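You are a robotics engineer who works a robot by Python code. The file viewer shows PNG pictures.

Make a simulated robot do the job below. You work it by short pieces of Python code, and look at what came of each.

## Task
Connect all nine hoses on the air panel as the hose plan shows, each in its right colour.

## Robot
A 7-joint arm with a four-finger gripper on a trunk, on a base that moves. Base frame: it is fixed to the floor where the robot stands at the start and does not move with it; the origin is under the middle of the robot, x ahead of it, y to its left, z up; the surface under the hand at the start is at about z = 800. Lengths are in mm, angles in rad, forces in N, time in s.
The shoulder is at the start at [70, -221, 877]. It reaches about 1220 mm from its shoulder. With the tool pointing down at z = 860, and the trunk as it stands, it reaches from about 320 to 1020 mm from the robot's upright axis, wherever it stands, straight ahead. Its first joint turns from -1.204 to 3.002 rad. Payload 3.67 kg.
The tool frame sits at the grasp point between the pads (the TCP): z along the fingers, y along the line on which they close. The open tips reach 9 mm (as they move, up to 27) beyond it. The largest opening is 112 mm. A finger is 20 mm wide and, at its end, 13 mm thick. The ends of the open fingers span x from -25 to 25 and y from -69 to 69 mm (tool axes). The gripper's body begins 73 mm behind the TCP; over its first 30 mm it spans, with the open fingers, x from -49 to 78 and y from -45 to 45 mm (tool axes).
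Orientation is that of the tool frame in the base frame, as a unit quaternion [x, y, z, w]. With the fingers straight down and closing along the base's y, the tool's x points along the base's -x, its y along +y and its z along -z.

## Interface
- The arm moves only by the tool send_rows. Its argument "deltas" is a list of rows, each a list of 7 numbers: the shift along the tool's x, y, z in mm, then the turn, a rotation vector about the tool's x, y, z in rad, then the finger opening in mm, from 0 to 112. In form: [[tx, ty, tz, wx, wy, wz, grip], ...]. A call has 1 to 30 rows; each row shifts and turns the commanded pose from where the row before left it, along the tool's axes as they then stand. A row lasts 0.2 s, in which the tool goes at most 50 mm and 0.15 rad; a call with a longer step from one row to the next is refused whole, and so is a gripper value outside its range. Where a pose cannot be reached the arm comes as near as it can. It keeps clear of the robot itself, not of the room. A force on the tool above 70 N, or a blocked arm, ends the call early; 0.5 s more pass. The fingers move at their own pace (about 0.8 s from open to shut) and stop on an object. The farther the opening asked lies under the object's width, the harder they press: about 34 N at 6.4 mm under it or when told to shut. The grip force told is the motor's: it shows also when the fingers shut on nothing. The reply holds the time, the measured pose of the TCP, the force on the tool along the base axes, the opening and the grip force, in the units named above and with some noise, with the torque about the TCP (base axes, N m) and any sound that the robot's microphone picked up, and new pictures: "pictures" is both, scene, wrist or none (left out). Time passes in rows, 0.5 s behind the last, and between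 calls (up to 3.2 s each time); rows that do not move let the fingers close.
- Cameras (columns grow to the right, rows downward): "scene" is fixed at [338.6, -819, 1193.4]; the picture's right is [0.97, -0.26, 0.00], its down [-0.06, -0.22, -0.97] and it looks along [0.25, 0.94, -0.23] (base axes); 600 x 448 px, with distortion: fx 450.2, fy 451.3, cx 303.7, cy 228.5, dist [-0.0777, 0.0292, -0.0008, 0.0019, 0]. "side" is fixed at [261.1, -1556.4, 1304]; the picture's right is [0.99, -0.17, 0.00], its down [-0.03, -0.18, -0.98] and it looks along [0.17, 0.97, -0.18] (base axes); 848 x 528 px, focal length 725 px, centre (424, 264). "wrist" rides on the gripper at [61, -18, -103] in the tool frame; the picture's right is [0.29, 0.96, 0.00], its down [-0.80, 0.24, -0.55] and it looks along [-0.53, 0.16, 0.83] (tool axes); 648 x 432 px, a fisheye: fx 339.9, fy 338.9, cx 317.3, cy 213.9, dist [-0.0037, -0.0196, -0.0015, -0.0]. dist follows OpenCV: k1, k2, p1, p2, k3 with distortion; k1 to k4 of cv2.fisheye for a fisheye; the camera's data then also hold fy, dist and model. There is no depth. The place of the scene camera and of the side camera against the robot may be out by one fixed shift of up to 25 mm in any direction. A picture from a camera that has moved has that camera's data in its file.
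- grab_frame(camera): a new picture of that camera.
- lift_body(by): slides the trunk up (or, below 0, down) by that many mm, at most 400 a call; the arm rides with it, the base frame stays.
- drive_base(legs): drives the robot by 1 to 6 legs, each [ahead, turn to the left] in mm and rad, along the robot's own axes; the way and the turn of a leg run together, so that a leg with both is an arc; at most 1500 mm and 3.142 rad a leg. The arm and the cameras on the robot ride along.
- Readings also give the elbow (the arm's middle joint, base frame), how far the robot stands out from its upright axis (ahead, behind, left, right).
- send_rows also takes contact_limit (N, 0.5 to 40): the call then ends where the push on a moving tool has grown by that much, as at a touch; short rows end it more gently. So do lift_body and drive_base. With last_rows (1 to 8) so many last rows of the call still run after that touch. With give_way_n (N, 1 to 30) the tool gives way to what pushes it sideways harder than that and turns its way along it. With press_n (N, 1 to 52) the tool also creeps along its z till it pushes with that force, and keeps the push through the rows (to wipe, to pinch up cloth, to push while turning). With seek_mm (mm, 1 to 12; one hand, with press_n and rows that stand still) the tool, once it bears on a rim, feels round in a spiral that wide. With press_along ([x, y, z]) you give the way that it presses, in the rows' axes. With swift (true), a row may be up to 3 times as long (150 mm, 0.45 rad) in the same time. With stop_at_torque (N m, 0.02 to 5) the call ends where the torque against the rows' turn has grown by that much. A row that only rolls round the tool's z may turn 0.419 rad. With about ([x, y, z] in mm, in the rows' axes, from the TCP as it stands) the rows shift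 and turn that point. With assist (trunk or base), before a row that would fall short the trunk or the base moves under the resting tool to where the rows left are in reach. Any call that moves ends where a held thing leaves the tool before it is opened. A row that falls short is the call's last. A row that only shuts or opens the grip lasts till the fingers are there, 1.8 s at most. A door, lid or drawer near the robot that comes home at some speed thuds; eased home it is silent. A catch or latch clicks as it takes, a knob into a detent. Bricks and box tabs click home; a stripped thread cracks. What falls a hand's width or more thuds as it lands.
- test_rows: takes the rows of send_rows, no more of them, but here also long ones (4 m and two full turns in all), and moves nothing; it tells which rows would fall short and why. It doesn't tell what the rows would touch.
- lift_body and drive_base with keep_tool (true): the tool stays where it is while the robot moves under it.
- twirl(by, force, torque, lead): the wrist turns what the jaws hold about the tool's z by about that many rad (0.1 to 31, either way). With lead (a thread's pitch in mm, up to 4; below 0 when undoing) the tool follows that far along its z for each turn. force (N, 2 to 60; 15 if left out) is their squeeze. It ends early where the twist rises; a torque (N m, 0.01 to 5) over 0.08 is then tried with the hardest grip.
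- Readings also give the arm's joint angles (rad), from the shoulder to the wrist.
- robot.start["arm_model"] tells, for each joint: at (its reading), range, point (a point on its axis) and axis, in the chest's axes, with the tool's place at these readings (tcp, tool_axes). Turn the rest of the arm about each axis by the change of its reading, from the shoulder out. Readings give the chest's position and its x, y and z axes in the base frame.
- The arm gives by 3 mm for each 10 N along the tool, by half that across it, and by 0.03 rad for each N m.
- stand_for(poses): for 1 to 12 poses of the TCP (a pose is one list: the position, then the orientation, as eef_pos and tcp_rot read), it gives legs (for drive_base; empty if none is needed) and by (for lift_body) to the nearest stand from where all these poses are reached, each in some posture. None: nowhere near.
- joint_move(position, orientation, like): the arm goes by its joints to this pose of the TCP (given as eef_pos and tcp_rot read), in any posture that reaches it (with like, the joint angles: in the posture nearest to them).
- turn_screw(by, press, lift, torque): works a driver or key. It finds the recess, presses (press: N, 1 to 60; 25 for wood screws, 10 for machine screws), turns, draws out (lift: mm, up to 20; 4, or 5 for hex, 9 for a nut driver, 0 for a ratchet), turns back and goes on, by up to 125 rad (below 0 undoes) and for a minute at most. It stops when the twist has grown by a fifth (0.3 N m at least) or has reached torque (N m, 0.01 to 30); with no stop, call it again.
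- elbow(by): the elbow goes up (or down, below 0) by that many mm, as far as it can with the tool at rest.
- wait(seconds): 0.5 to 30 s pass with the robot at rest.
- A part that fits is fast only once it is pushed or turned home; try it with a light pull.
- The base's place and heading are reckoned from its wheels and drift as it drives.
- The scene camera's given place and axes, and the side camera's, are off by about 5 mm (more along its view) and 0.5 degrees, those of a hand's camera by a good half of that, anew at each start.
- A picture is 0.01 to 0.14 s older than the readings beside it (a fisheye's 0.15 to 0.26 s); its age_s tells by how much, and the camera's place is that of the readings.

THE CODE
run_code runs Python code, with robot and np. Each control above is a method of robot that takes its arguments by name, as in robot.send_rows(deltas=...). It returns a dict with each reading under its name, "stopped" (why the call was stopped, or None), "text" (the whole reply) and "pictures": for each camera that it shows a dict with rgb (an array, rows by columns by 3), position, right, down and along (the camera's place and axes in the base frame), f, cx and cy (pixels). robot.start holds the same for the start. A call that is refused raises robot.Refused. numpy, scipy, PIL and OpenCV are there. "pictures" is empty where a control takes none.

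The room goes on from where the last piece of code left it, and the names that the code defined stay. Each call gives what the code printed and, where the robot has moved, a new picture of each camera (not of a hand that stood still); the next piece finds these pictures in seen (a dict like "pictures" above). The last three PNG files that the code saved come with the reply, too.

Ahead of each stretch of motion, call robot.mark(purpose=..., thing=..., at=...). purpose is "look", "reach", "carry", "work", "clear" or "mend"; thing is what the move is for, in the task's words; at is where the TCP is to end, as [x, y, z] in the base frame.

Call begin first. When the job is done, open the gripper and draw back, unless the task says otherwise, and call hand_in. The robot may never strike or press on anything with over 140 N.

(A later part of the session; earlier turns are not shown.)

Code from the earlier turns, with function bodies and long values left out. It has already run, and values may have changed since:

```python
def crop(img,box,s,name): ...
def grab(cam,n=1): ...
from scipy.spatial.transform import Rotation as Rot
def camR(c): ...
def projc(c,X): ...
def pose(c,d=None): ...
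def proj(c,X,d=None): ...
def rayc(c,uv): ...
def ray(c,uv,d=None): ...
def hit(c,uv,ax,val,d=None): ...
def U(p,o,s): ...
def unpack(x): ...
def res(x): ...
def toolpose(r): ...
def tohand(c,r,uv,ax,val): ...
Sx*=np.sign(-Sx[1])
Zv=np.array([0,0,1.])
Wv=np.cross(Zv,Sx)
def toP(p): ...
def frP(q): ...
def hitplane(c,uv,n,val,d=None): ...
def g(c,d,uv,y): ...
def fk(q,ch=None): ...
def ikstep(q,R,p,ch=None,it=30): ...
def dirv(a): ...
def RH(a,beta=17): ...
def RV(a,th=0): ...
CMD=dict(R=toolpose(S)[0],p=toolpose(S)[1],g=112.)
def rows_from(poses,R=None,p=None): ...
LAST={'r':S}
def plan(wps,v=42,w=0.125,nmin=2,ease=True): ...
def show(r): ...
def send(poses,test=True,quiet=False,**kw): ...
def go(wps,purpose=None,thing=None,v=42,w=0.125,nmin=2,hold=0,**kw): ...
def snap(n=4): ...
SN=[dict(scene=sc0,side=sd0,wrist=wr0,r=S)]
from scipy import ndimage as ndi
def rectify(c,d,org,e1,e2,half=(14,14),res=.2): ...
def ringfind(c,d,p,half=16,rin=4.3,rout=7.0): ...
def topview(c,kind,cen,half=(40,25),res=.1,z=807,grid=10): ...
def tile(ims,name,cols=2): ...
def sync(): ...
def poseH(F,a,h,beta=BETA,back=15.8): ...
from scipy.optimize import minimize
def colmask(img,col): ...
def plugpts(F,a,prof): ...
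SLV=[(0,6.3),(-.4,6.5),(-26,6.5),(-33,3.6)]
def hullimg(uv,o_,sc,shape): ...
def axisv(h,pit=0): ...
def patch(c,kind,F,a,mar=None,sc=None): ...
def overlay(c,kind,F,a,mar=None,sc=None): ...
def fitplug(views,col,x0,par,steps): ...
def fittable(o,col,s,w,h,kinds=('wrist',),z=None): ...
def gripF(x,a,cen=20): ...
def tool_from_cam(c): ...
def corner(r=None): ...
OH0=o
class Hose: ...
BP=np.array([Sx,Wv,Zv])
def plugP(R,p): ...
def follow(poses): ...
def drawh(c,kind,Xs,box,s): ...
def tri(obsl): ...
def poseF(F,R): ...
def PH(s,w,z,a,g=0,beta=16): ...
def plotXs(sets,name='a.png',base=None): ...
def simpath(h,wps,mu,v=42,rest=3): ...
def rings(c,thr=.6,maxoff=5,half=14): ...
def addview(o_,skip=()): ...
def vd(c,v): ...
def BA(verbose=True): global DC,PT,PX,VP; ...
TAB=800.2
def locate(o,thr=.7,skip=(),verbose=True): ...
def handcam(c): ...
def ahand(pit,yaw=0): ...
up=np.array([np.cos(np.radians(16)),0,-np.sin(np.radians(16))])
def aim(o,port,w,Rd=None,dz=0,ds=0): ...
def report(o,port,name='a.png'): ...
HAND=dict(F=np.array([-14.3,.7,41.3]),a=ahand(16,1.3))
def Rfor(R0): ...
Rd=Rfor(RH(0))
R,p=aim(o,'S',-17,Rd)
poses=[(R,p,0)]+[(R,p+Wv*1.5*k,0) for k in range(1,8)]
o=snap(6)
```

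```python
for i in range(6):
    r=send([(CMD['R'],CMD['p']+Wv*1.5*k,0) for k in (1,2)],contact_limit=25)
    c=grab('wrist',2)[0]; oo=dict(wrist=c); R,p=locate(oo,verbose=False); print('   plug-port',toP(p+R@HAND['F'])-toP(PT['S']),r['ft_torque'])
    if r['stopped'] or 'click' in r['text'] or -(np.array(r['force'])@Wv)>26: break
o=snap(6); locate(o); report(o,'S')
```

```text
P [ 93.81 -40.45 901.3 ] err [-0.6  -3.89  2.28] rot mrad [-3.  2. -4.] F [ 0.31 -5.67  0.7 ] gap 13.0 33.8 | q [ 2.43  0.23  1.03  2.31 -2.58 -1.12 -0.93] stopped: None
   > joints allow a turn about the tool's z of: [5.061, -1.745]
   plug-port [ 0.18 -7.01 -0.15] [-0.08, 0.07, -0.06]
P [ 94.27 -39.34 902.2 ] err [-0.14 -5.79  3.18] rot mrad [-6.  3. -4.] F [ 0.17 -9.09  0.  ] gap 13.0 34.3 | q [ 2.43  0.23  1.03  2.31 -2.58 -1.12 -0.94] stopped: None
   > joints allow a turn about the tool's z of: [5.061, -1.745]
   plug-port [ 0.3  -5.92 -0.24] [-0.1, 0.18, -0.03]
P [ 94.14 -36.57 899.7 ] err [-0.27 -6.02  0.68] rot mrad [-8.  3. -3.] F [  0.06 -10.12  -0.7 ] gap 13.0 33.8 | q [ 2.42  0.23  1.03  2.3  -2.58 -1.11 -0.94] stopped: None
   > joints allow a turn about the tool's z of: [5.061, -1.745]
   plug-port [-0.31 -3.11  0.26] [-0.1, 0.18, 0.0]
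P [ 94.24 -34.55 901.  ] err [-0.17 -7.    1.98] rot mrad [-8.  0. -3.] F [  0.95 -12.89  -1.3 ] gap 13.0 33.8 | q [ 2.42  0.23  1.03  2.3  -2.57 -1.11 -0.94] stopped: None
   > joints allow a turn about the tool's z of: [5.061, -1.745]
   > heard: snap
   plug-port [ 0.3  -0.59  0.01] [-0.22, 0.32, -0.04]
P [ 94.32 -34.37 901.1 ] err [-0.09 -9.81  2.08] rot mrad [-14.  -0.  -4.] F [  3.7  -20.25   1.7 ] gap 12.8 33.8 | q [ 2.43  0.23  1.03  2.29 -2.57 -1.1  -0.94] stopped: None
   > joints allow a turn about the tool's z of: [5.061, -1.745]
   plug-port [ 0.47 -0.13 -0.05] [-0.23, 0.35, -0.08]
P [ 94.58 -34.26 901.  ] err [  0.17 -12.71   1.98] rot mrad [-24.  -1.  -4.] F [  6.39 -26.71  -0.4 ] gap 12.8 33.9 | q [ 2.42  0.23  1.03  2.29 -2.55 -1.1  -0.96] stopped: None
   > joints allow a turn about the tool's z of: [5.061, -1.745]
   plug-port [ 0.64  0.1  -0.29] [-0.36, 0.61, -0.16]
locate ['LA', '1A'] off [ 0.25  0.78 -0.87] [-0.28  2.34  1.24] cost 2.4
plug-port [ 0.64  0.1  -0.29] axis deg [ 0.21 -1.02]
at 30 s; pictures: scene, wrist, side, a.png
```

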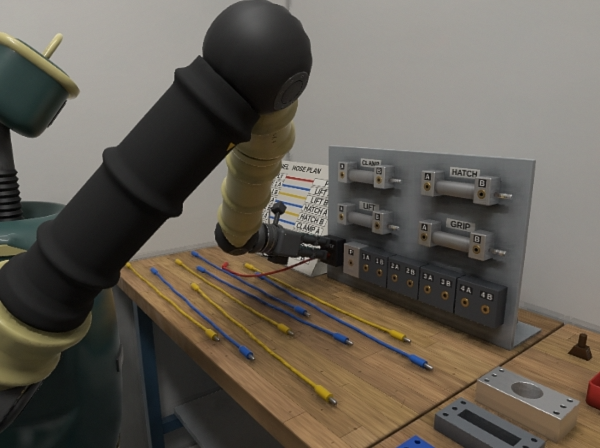

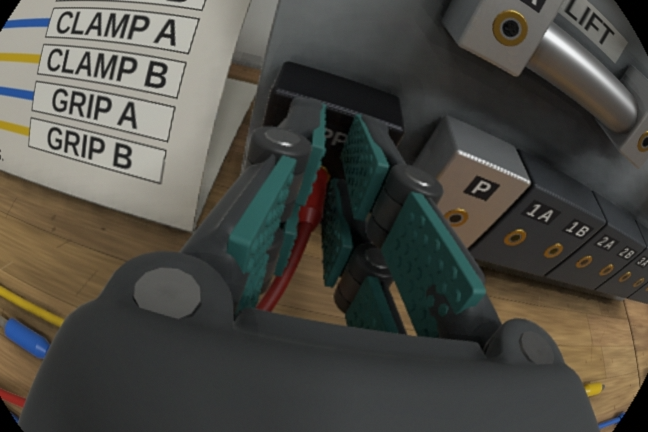

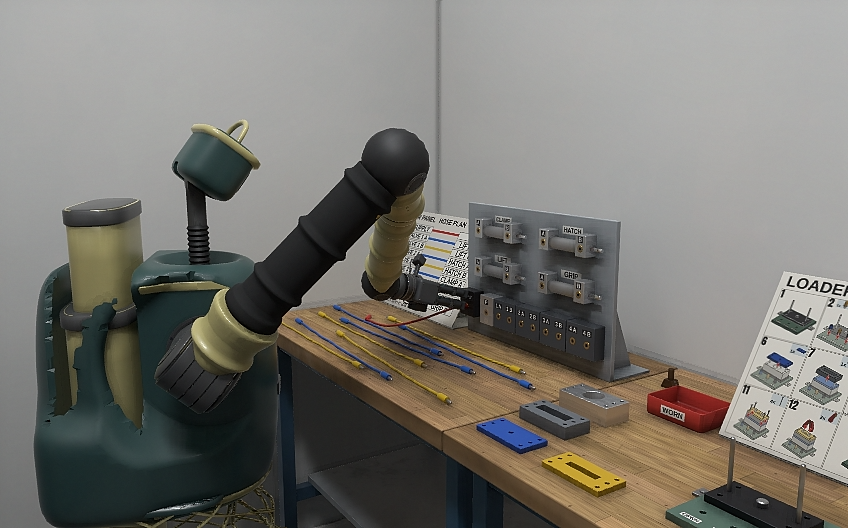

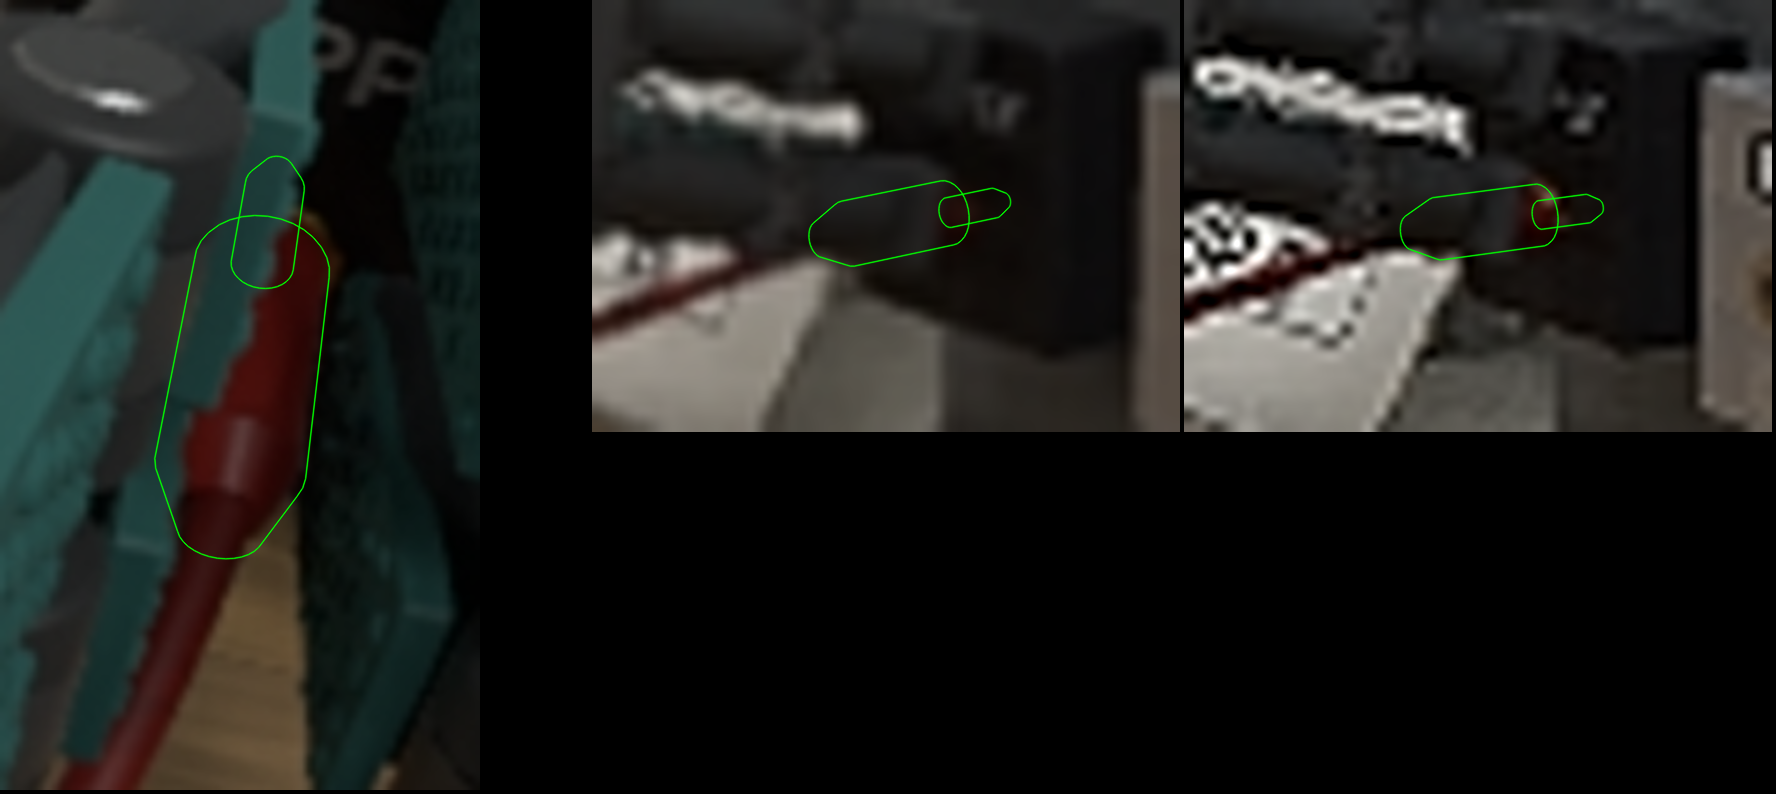

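```python
R=CMD['R']; p=CMD['p']-Wv*11
robot.mark(purpose='clear',thing='red hose',at=list(p-Wv*25+Zv*30))
r=send([(R,CMD['p']-Wv*6,0),(R,p,0),(R,p,26),(R,p-Wv*6+Zv*8,26),(R,p-Wv*20+Zv*28,26)])
Rg,pg=poseH((403.8,-82),-88,26)
r=go([(RH(-30),frP([200,-110,955]),26),(Rg,pg+Zv*35-Sx*20,26),(Rg,pg,26)],'reach','yellow hose, right plug',hold=1)
o=snap(); x,ims=fittable(o,'Y',404,-82,-90); tile(ims,'a.png',3)
topview(o['scene'],'scene',(100,-180),(480,230),.6,804,50).save('b.png')
```

```text
P [ 96.35 -55.21 928.  ] err [ 1.94 -2.66  0.98] rot mrad [-3.  3. -5.] F [-0.04 -0.85 -0.5 ] gap 25.5 0.1 | q [ 2.47  0.26  1.06  2.33 -2.52 -1.1  -0.97] stopped: None
   > joints allow a turn about the tool's z of: [5.061, -2.793]
P [369.31 -86.89 857.4 ] err [-0.12 -3.69 -0.14] rot mrad [ 1.  5. -5.] F [ 0.37  0.61 -1.2 ] gap 25.5 0.0 | q [ 2.51 -0.06  0.62  1.98 -1.49 -1.65 -0.56] stopped: None
   > joints allow a turn about the tool's z of: [3.491, -2.443]
plug [401.72 -79.91 -89.38]
at 35 s; pictures: scene, wrist, side, a.png, b.png
```

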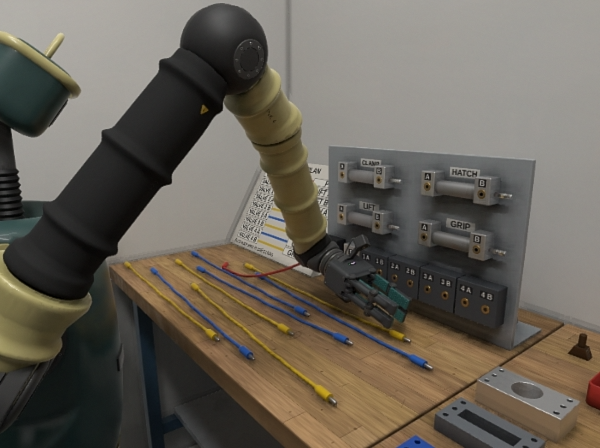

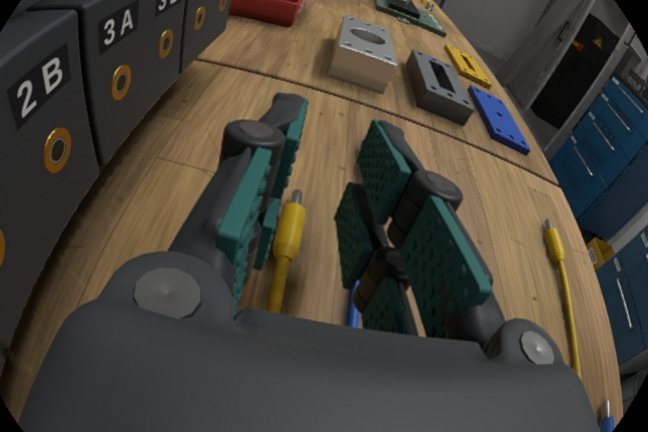

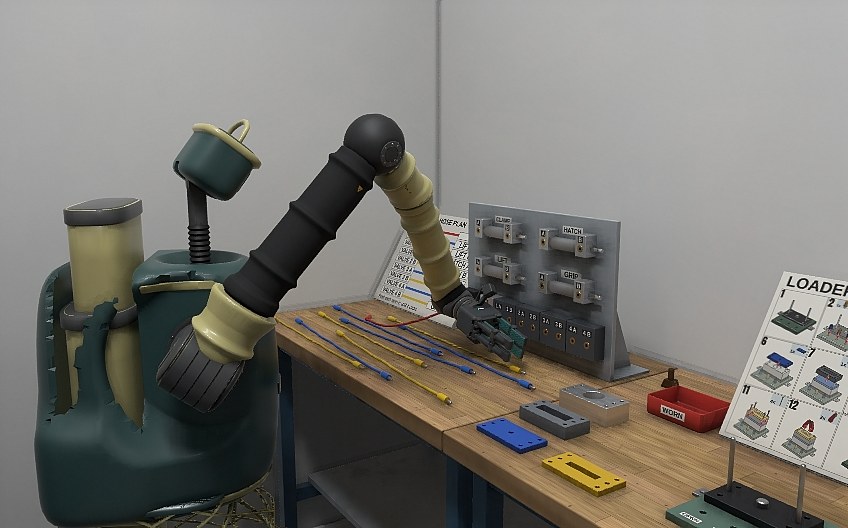

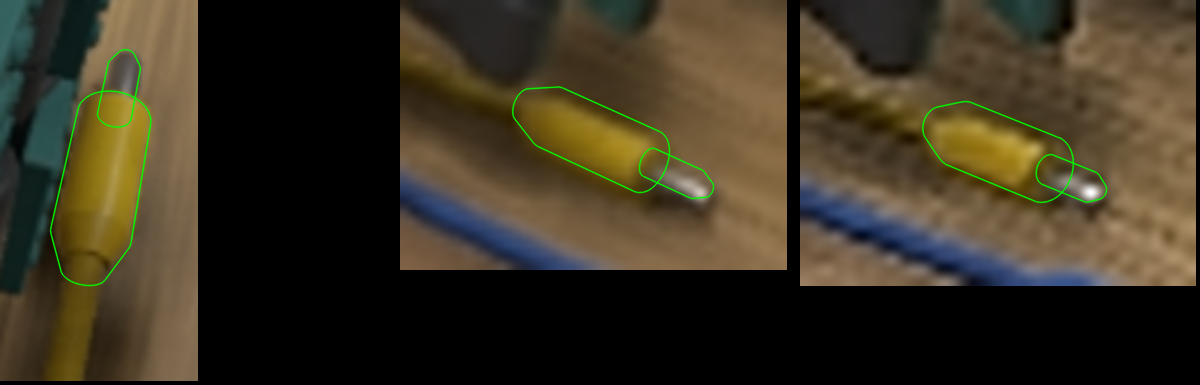

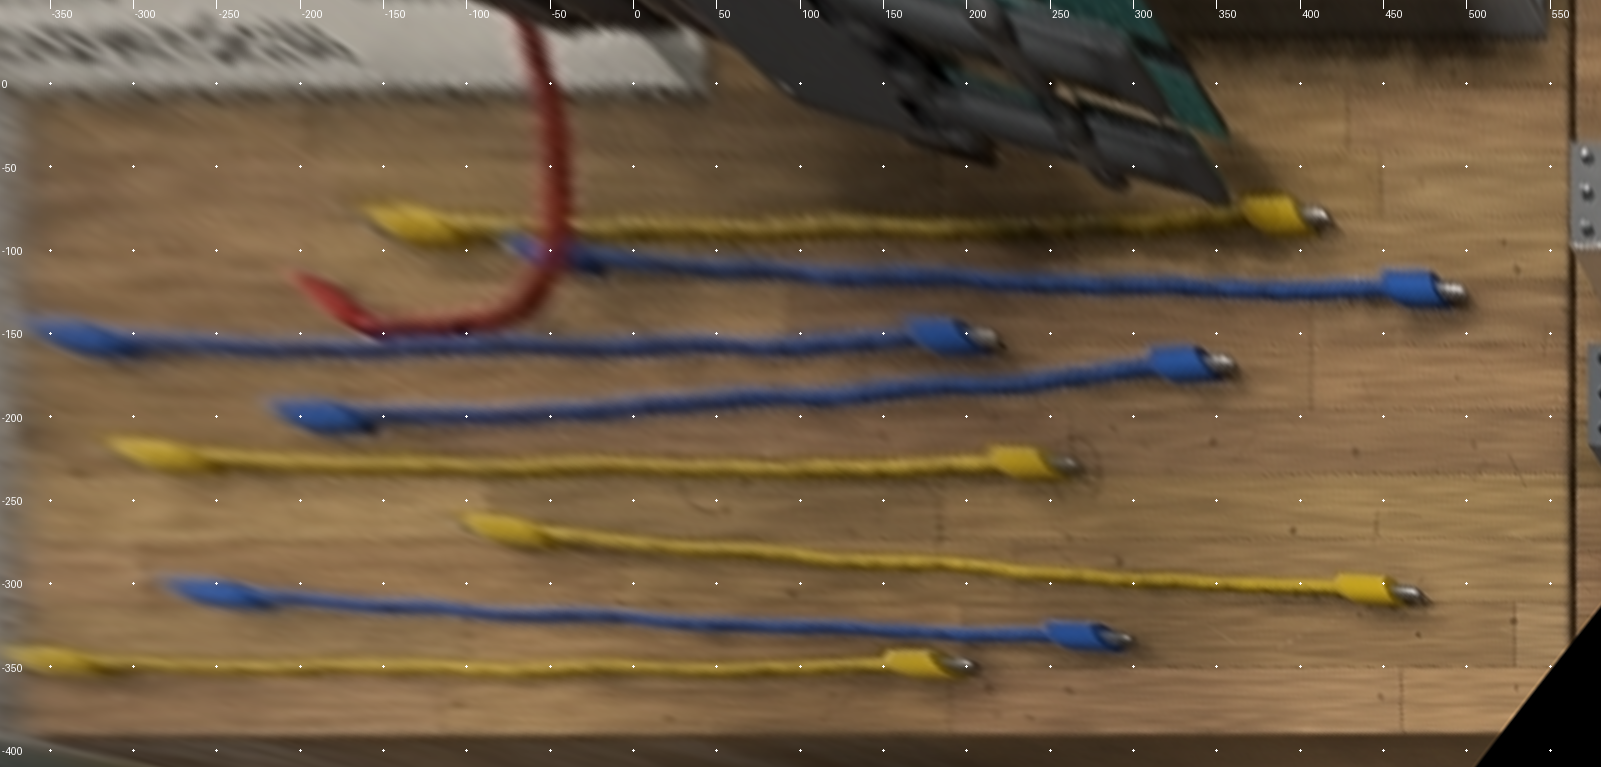

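```python
FH=np.array([-14.0,0,41.3])
def inhand(o,col,H0,free_pitch=False):
    a0=H0['a']; a0=np.array([a0[0],0,a0[2]]); a0/=np.linalg.norm(a0); F0=H0['F']*[1,0,1]; ey=np.array([0,1.,0])
    def par(x):
        a=a0*np.cos(np.radians(x[2]))+ey*np.sin(np.radians(x[2])); c_=F0+a0*(x[0]-20)+ey*x[1]; return c_+a*20,a
    x=fitplug([(handcam(o['wrist']),'wrist')],col,np.zeros(3),par,np.array([1.5,.7,2.]))
    print('in hand: axial, y, yaw',x); F,a=par(x); return dict(F=F,a=a)
for o_ in (OH0,SN[6],SN[9],SN[10],SN[11],SN[12]): inhand(o_,'R',dict(F=np.array([-14.3,.7,41.3]),a=ahand(16)))
def rel(o,Rd,pd,posekey=None):
    R,p=tool_from_cam(o['wrist']) if posekey is None else o[posekey]
    return CMD['R']@(R.T@Rd), CMD['p']+CMD['R']@(R.T@(pd-p))
def graspH(o,x,head,col,thing,g=26,beta=16):
    global HAND
    Fg=gripF(x,head); Rd=RH(head,beta); pd=frP([Fg[0],Fg[1],TAB+6.5])-Rd@FH
    R,p=rel(o,Rd,pd); print('delta',BP@(p-CMD['p']))
    robot.mark(purpose='reach',thing=thing,at=list(p))
    poses=[(R,p+Zv*16,g),(R,p+Zv*7,g),(R,p+Zv*2,g),(R,p,g),(R,p,g),(R,p,0),(R,p,0)]
    r=send(poses); o2=snap(); HAND=dict(F=FH.copy(),a=ahand(beta))
    R2,p2=tool_from_cam(o2['wrist']); dz=p2[2]-pd[2]; print('dz',round(dz,2))
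    HAND=inhand(o2,col,HAND); o2['hand']=HAND
    tile([overlay(handcam(o2['wrist']),'wrist',HAND['F'],HAND['a'],30,5)]+[overlay(o2[k],k,p2+R2@HAND['F'],R2@HAND['a'],14,10) for k in ('scene','side')],'a.png',3)
    return o2
og=graspH(o,x,-88,'Y','yellow hose, right plug')
```

```text
in hand: axial, y, yaw [-0.44 -0.44  3.61]
in hand: axial, y, yaw [ 0.75 -0.42  2.68]
in hand: axial, y, yaw [ 0.2  -0.81  6.54]
in hand: axial, y, yaw [ 0.79 -0.49  6.86]
in hand: axial, y, yaw [ 0.35 -0.56  5.6 ]
in hand: axial, y, yaw [-0.57 -0.77  5.24]
delta [ -2.66   4.16 -25.29]
P [365.36 -81.09 833.  ] err [-1.42 -2.05  0.75] rot mrad [-1.  5. -1.] F [1.32 0.31 0.1 ] gap 12.6 33.9 | q [ 2.47 -0.08  0.61  1.97 -1.5  -1.65 -0.53] stopped: None
   > mean force: [-0.2, 0.14, -0.07]
   > joints allow a turn about the tool's z of: [3.491, -2.443]
dz 0.7
in hand: axial, y, yaw [ 1.34 -0.07  1.44]
at 37 s; pictures: scene, wrist, side, a.png
```

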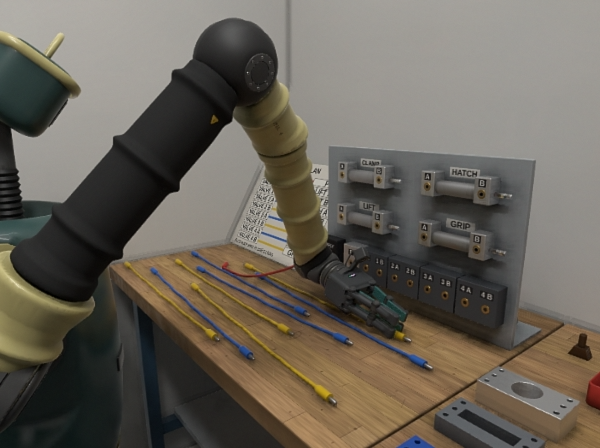

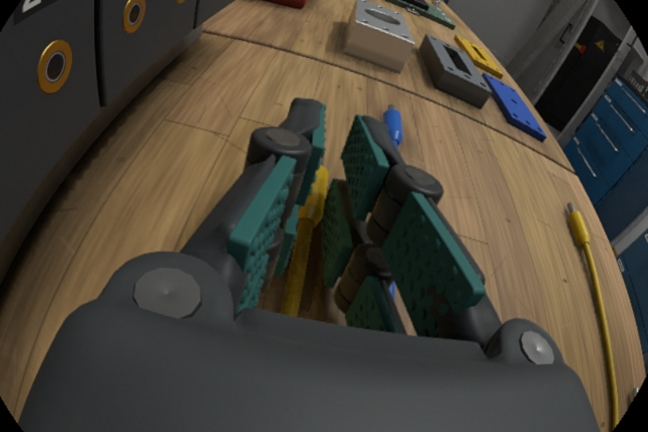

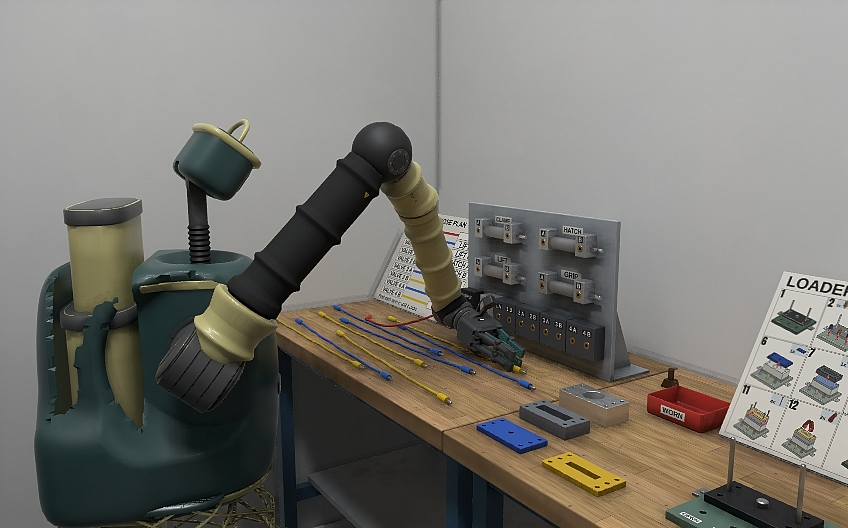

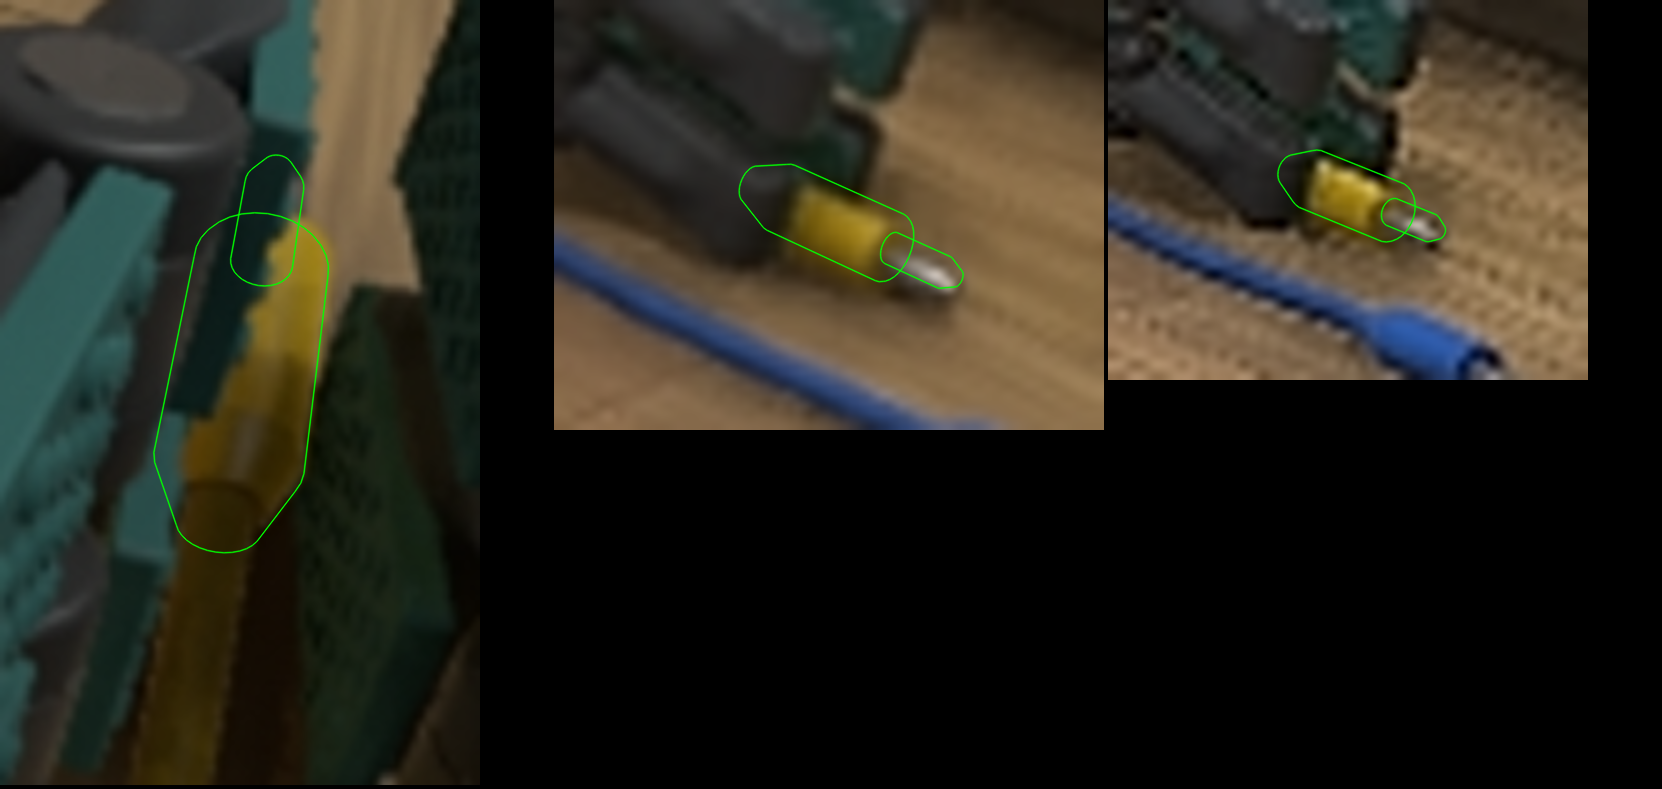

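```python
def inhand(o,col,H0,verbose=True):
    """axial place and yaw (about the grip's middle) from the sleeve's front half in the hand camera"""
    a0=H0['a']*[1,0,1]; a0/=np.linalg.norm(a0); F0=H0['F']*[1,0,1]; ey=np.array([0,1.,0]); ch=handcam(o['wrist'])
    def par(x):
        a=a0*np.cos(np.radians(x[1]))+ey*np.sin(np.radians(x[1])); return F0+a0*(x[0]-20)+a*20,a
    im,lo,sc=patch(ch,'wrist',F0,a0,16,6); m,occ=colmask(im,col)
    roi=hullimg(proj(ch,plugpts(F0,a0,[(10,11),(-12,11)]),DC['wrist']),lo,sc,m.shape)
    wt=roi*(1-ndi.binary_dilation(occ&(im[...,1].astype(int)>im[...,0]+4),iterations=2))
    def cost(x):
        M=hullimg(proj(ch,plugpts(*par(x),SLV),DC['wrist']),lo,sc,m.shape); return (M*(.7-2*m)*wt).sum()/sc**2+.15*x[1]**2
    best=min(((cost((a,y)),a,y) for a in np.arange(-4,4.1,.5) for y in np.arange(-4,4.1,1)))
    x=minimize(cost,best[1:],method='Nelder-Mead',options=dict(initial_simplex=np.array(best[1:])+[[0,0],[.4,0],[0,.8]],xatol=.02)).x
    if verbose: print('in hand: axial, yaw',x)
    F,a=par(x); return dict(F=F,a=a)
for o_ in (OH0,SN[6],SN[9],SN[10],SN[11],SN[12]): inhand(o_,'R',dict(F=np.array([-14.3,.7,41.3]),a=ahand(16)))
H0=dict(F=FH-1.0*up,a=ahand(16)); HAND=inhand(og,'Y',H0); print(HAND)
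OFF=np.array([0,-2,1.2])
def prepose(port,w=-24,R=None,g=0):
    R=Rfor(RH(0)) if R is None else R
    return poseF(toP(PT[port])+[0,w,0]-OFF,R)+(g,)
p0=CMD['p']
r=go([(CMD['R'],p0+Zv*22,0),PH(378,-68,862,-55),prepose('2B')],'carry','yellow hose, to valve 2B',v=30,w=.125,hold=1)
o=snap(6); locate(o); HAND=inhand(o,'Y',H0); report(o,'2B')
```

```text
in hand: axial, yaw [0.21 3.96]
in hand: axial, yaw [0.4  2.96]
in hand: axial, yaw [0.89 3.21]
in hand: axial, yaw [1.62 4.53]
in hand: axial, yaw [0.96 3.38]
in hand: axial, yaw [-0.01  2.75]
in hand: axial, yaw [1.99 5.6 ]
{'F': array([-14.44,   1.95,  43.4 ]), 'a': array([0.27, 0.1 , 0.96])}
P [344.   -59.22 898.6 ] err [-0.84 -1.7  -0.29] rot mrad [-2.  6.  1.] F [-0.3 -0.2 -0.6] gap 13.2 33.9 | q [ 2.46  0.8   0.76  2.35 -2.86 -0.68 -1.2 ] stopped: None
   > joints allow a turn about the tool's z of: [5.411, -1.745]
locate ['GB', 'P', '1A', '1B', '3B', '4A', '4B'] off [-1.1   0.79  0.18] [-0.15  0.03  1.65] cost 1.6
in hand: axial, yaw [2.82 4.19]
plug-port [ -2.03 -23.22  -1.66] axis deg [-1.61 -0.34]
at 43 s; pictures: scene, wrist, side, a.png
```

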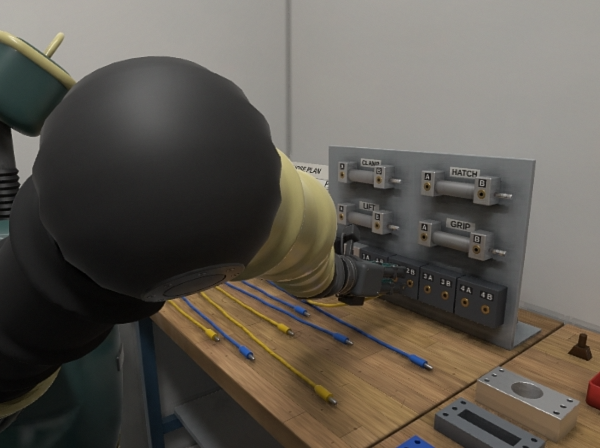

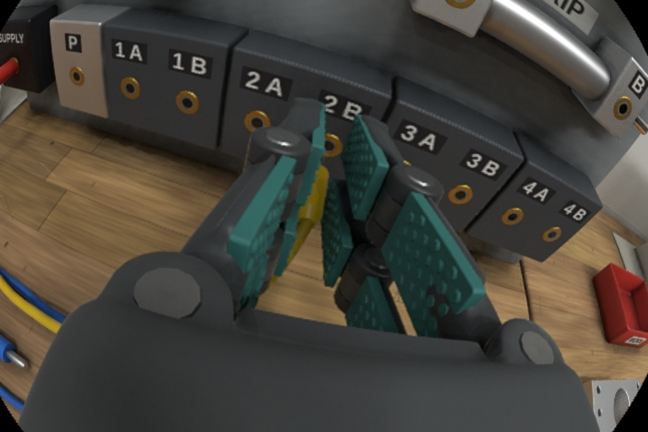

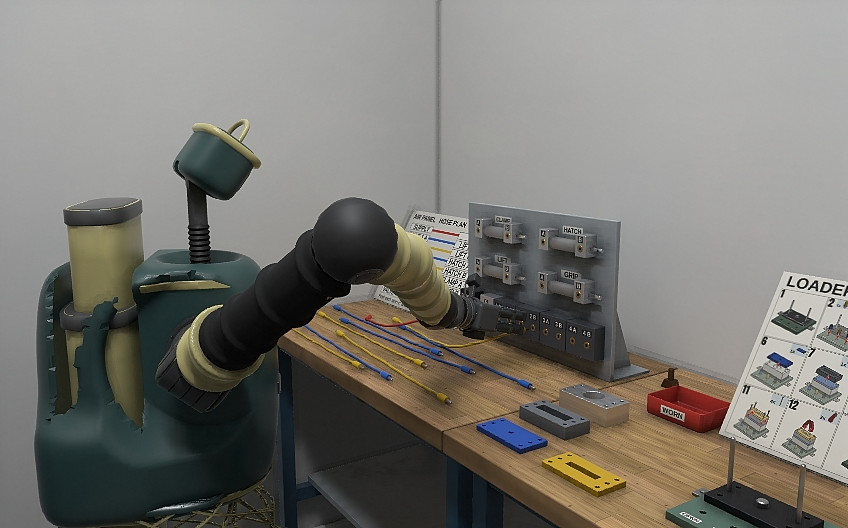

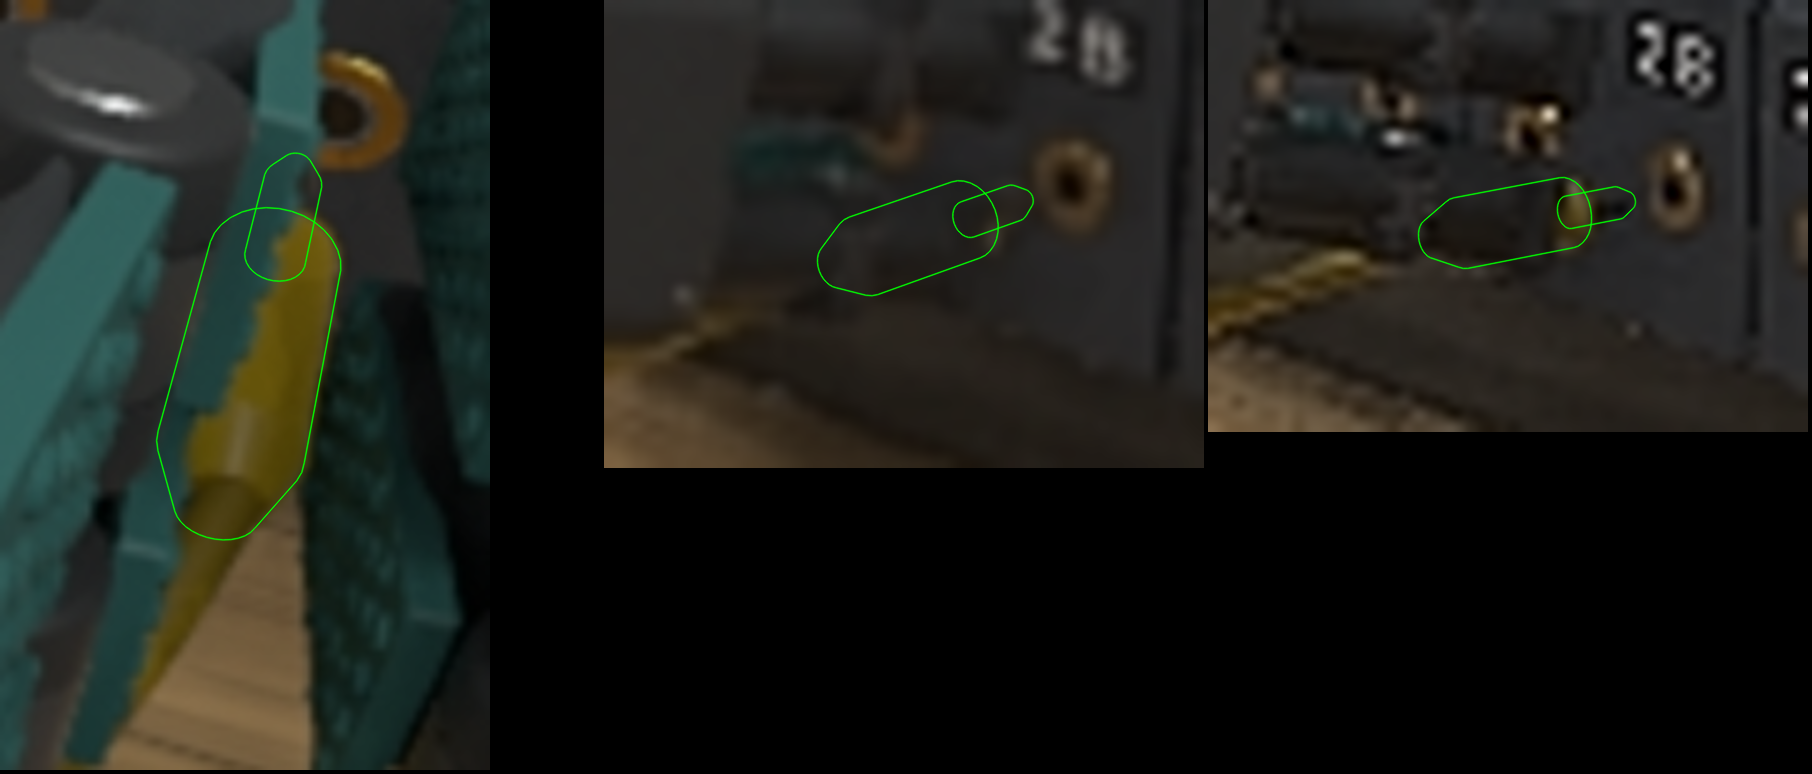

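```python
_inhand=inhand
def inhand(o,col,H0,verbose=True):
    H=_inhand(o,col,H0,False); a0=H0['a']*[1,0,1]; a0/=np.linalg.norm(a0); F0=H0['F']*[1,0,1]
    yaw=np.degrees(np.arcsin(H['a'][1])); ax=(H['F']-20*H['a']-F0)@a0+20
    yw=np.clip(yaw-2.5,-2,2.2); a=a0*np.cos(np.radians(yw))+np.array([0,1.,0])*np.sin(np.radians(yw))
    if verbose: print('in hand raw axial, yaw',round(ax,2),round(yaw,2))
    return dict(F=F0+a0*(ax-1-20)+20*a,a=a)
def where(port):
    oo=dict(wrist=grab('wrist',2)[0]); R,p=locate(oo,verbose=False); return toP(p+R@HAND['F'])-toP(PT[port])
def insert(o,port,Rd,thing,dz=0,ds=0):
    global OFF
    OFF=BP@(o['pose'][1]-CMD['p'])
    R,p=aim(o,port,-17,Rd,dz,ds)
    robot.mark(purpose='work',thing=thing,at=list(p+Wv*17))
    poses=plan([(R,p,0)],v=8,w=.04)+[(R,p+Wv*2.5*k,0) for k in range(1,5)]
    r=send(poses,contact_limit=8); d=where(port); print('  at',d)
    if r['stopped'] or d[1]<-12.3: print('NOT ENTERED'); return False
    r=send([(R,CMD['p']+Wv*2.5*k,0) for k in range(1,7)],contact_limit=20); d=where(port); print('  at',d)
    return 'snap' in r['text']
HAND=inhand(o,'Y',H0); print(HAND, toP(LAST['r']['elbow']))
ok=insert(o,'2B',Rfor(RH(0)),'yellow hose, push stem into valve 2B'); print(ok)
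o=snap(4); locate(o); report(o,'2B')
```

```text
in hand raw axial, yaw 2.82 4.19
{'F': array([-14.46,   0.59,  43.32]), 'a': array([0.28, 0.03, 0.96])} [ 660.31 -597.21 1159.4 ]
P [344.55 -42.3  901.3 ] err [-0.23 -1.73  0.93] rot mrad [-2. 10.  5.] F [-2.06 -2.82 -1.2 ] gap 12.9 33.1 | q [ 2.4   0.78  0.82  2.33 -2.8  -0.78 -1.24] stopped: None
   > joints allow a turn about the tool's z of: [5.411, -1.92]
  at [-0.18 -8.57 -0.12]
P [344.19 -35.19 901.4 ] err [0. 0. 0.] rot mrad [0. 0. 0.] F [ 1.18 -5.17 -0.4 ] gap 12.9 33.8 | q [ 2.41  0.76  0.82  2.31 -2.78 -0.77 -1.24] stopped: stopped in row 6: the force on the tool changed by as much as was asked; the commanded pose now lies on the row's line, as far along as the tool got
   > joints allow a turn about the tool's z of: [5.411, -1.92]
   > heard: snap
   > stopped in row 6: the force on the tool changed by as much as was asked; the commanded pose now lies on the row's line, as far along as the tool got
  at [-0.12 -0.47 -0.43]
True
locate ['GB', 'P', '1A', '1B', '2A', '3B', '4A', '4B'] off [-0.1   0.1  -0.25] [-0.93  2.57  0.82] cost 4.1
plug-port [-0.12 -0.47 -0.43] axis deg [-0.01 -0.85]
at 47 s; pictures: scene, wrist, side, a.png
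```

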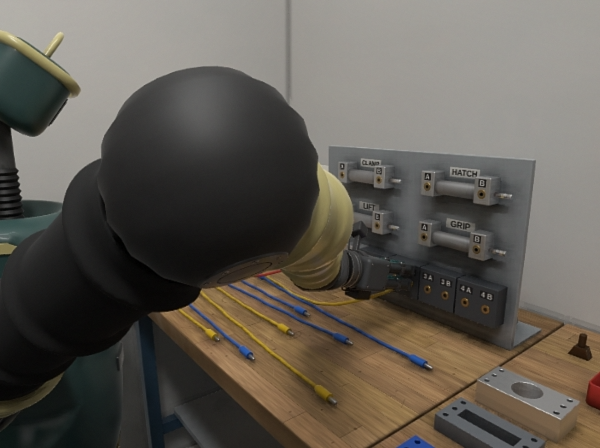

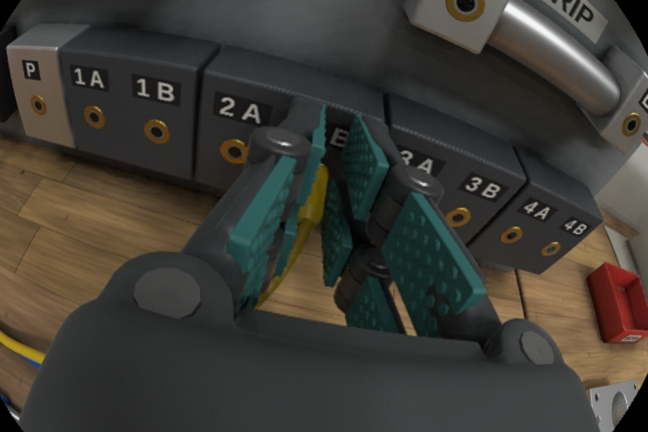

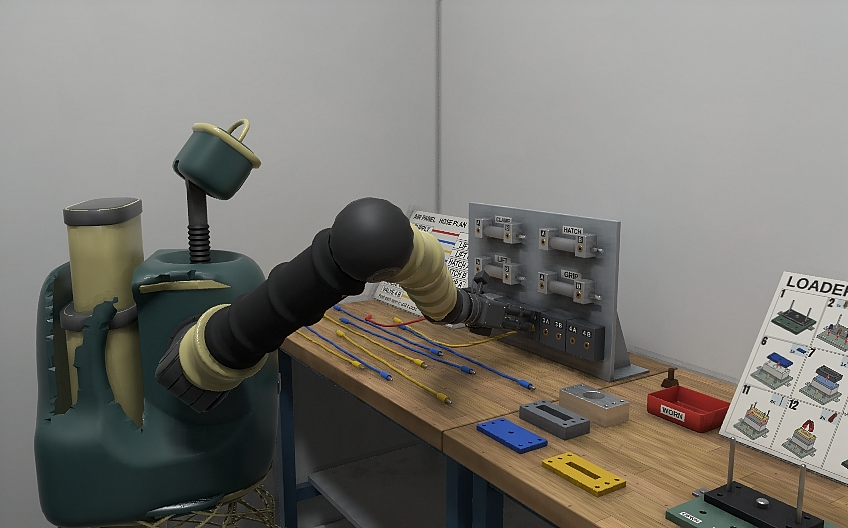

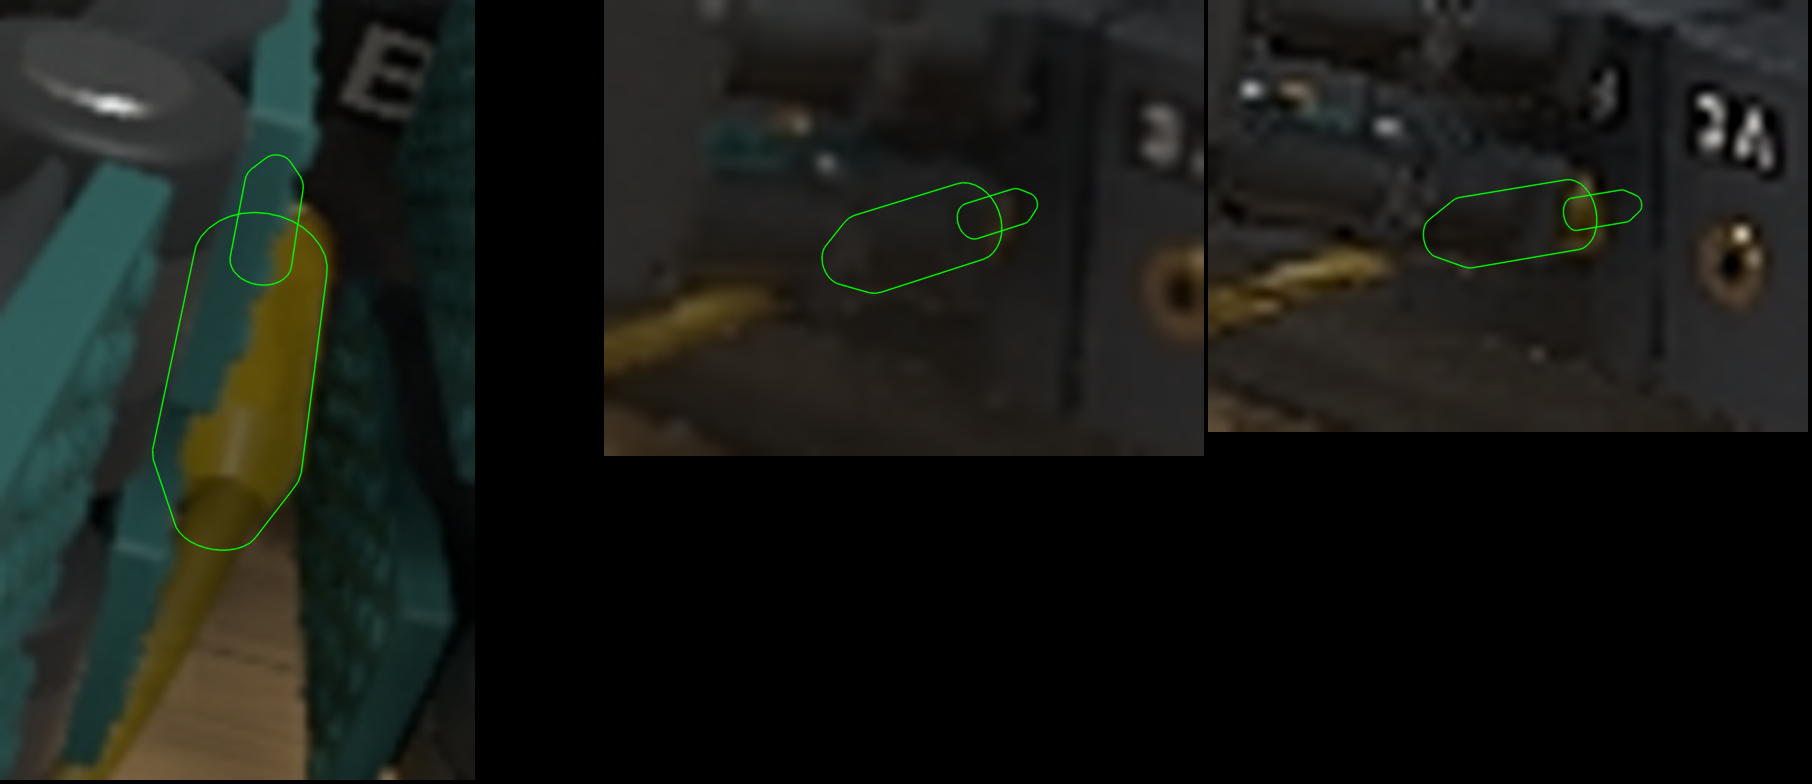

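```python
def releaseH(thing,g=25):
    R=CMD['R']; f=-(np.array(LAST['r']['force'])@Wv); p=CMD['p']-Wv*max(0,f*.4)
    robot.mark(purpose='clear',thing=thing,at=list(p-Wv*20+Zv*28))
    return send([(R,p,0),(R,p,g),(R,p-Wv*6+Zv*8,g),(R,p-Wv*20+Zv*28,g)],quiet=True)
def reachH(F,head,via,thing,col,hd=None,g=26):
    Rg,pg=poseH(F,head,26)
    r=go(via+[(Rg,pg+Zv*35-dirv(head)*15,g),(Rg,pg,g)],'reach',thing,hold=1)
    o=snap(); x,ims=fittable(o,col,F[0],F[1],head if hd is None else hd); tile(ims,'a.png',3)
    topview(o['scene'],'scene',(100,-180),(480,230),.6,804,50).save('b.png'); return o,x
releaseH('yellow hose')
o,x=reachH((488,-126),-83,[],'blue hose, right plug','B',-90)
```

```text
P [ 454.26 -127.87  856.8 ] err [ 0.38  2.32 -0.74] rot mrad [11.  2. -7.] F [0.42 0.47 0.3 ] gap 24.4 0.1 | q [ 2.51  0.18  0.59  2.14 -1.75 -1.68 -0.56] stopped: None
   > joints allow a turn about the tool's z of: [3.665, -2.443]
plug [ 484.   -124.77  -92.05]
at 52 s; pictures: scene, wrist, side, a.png, b.png
```

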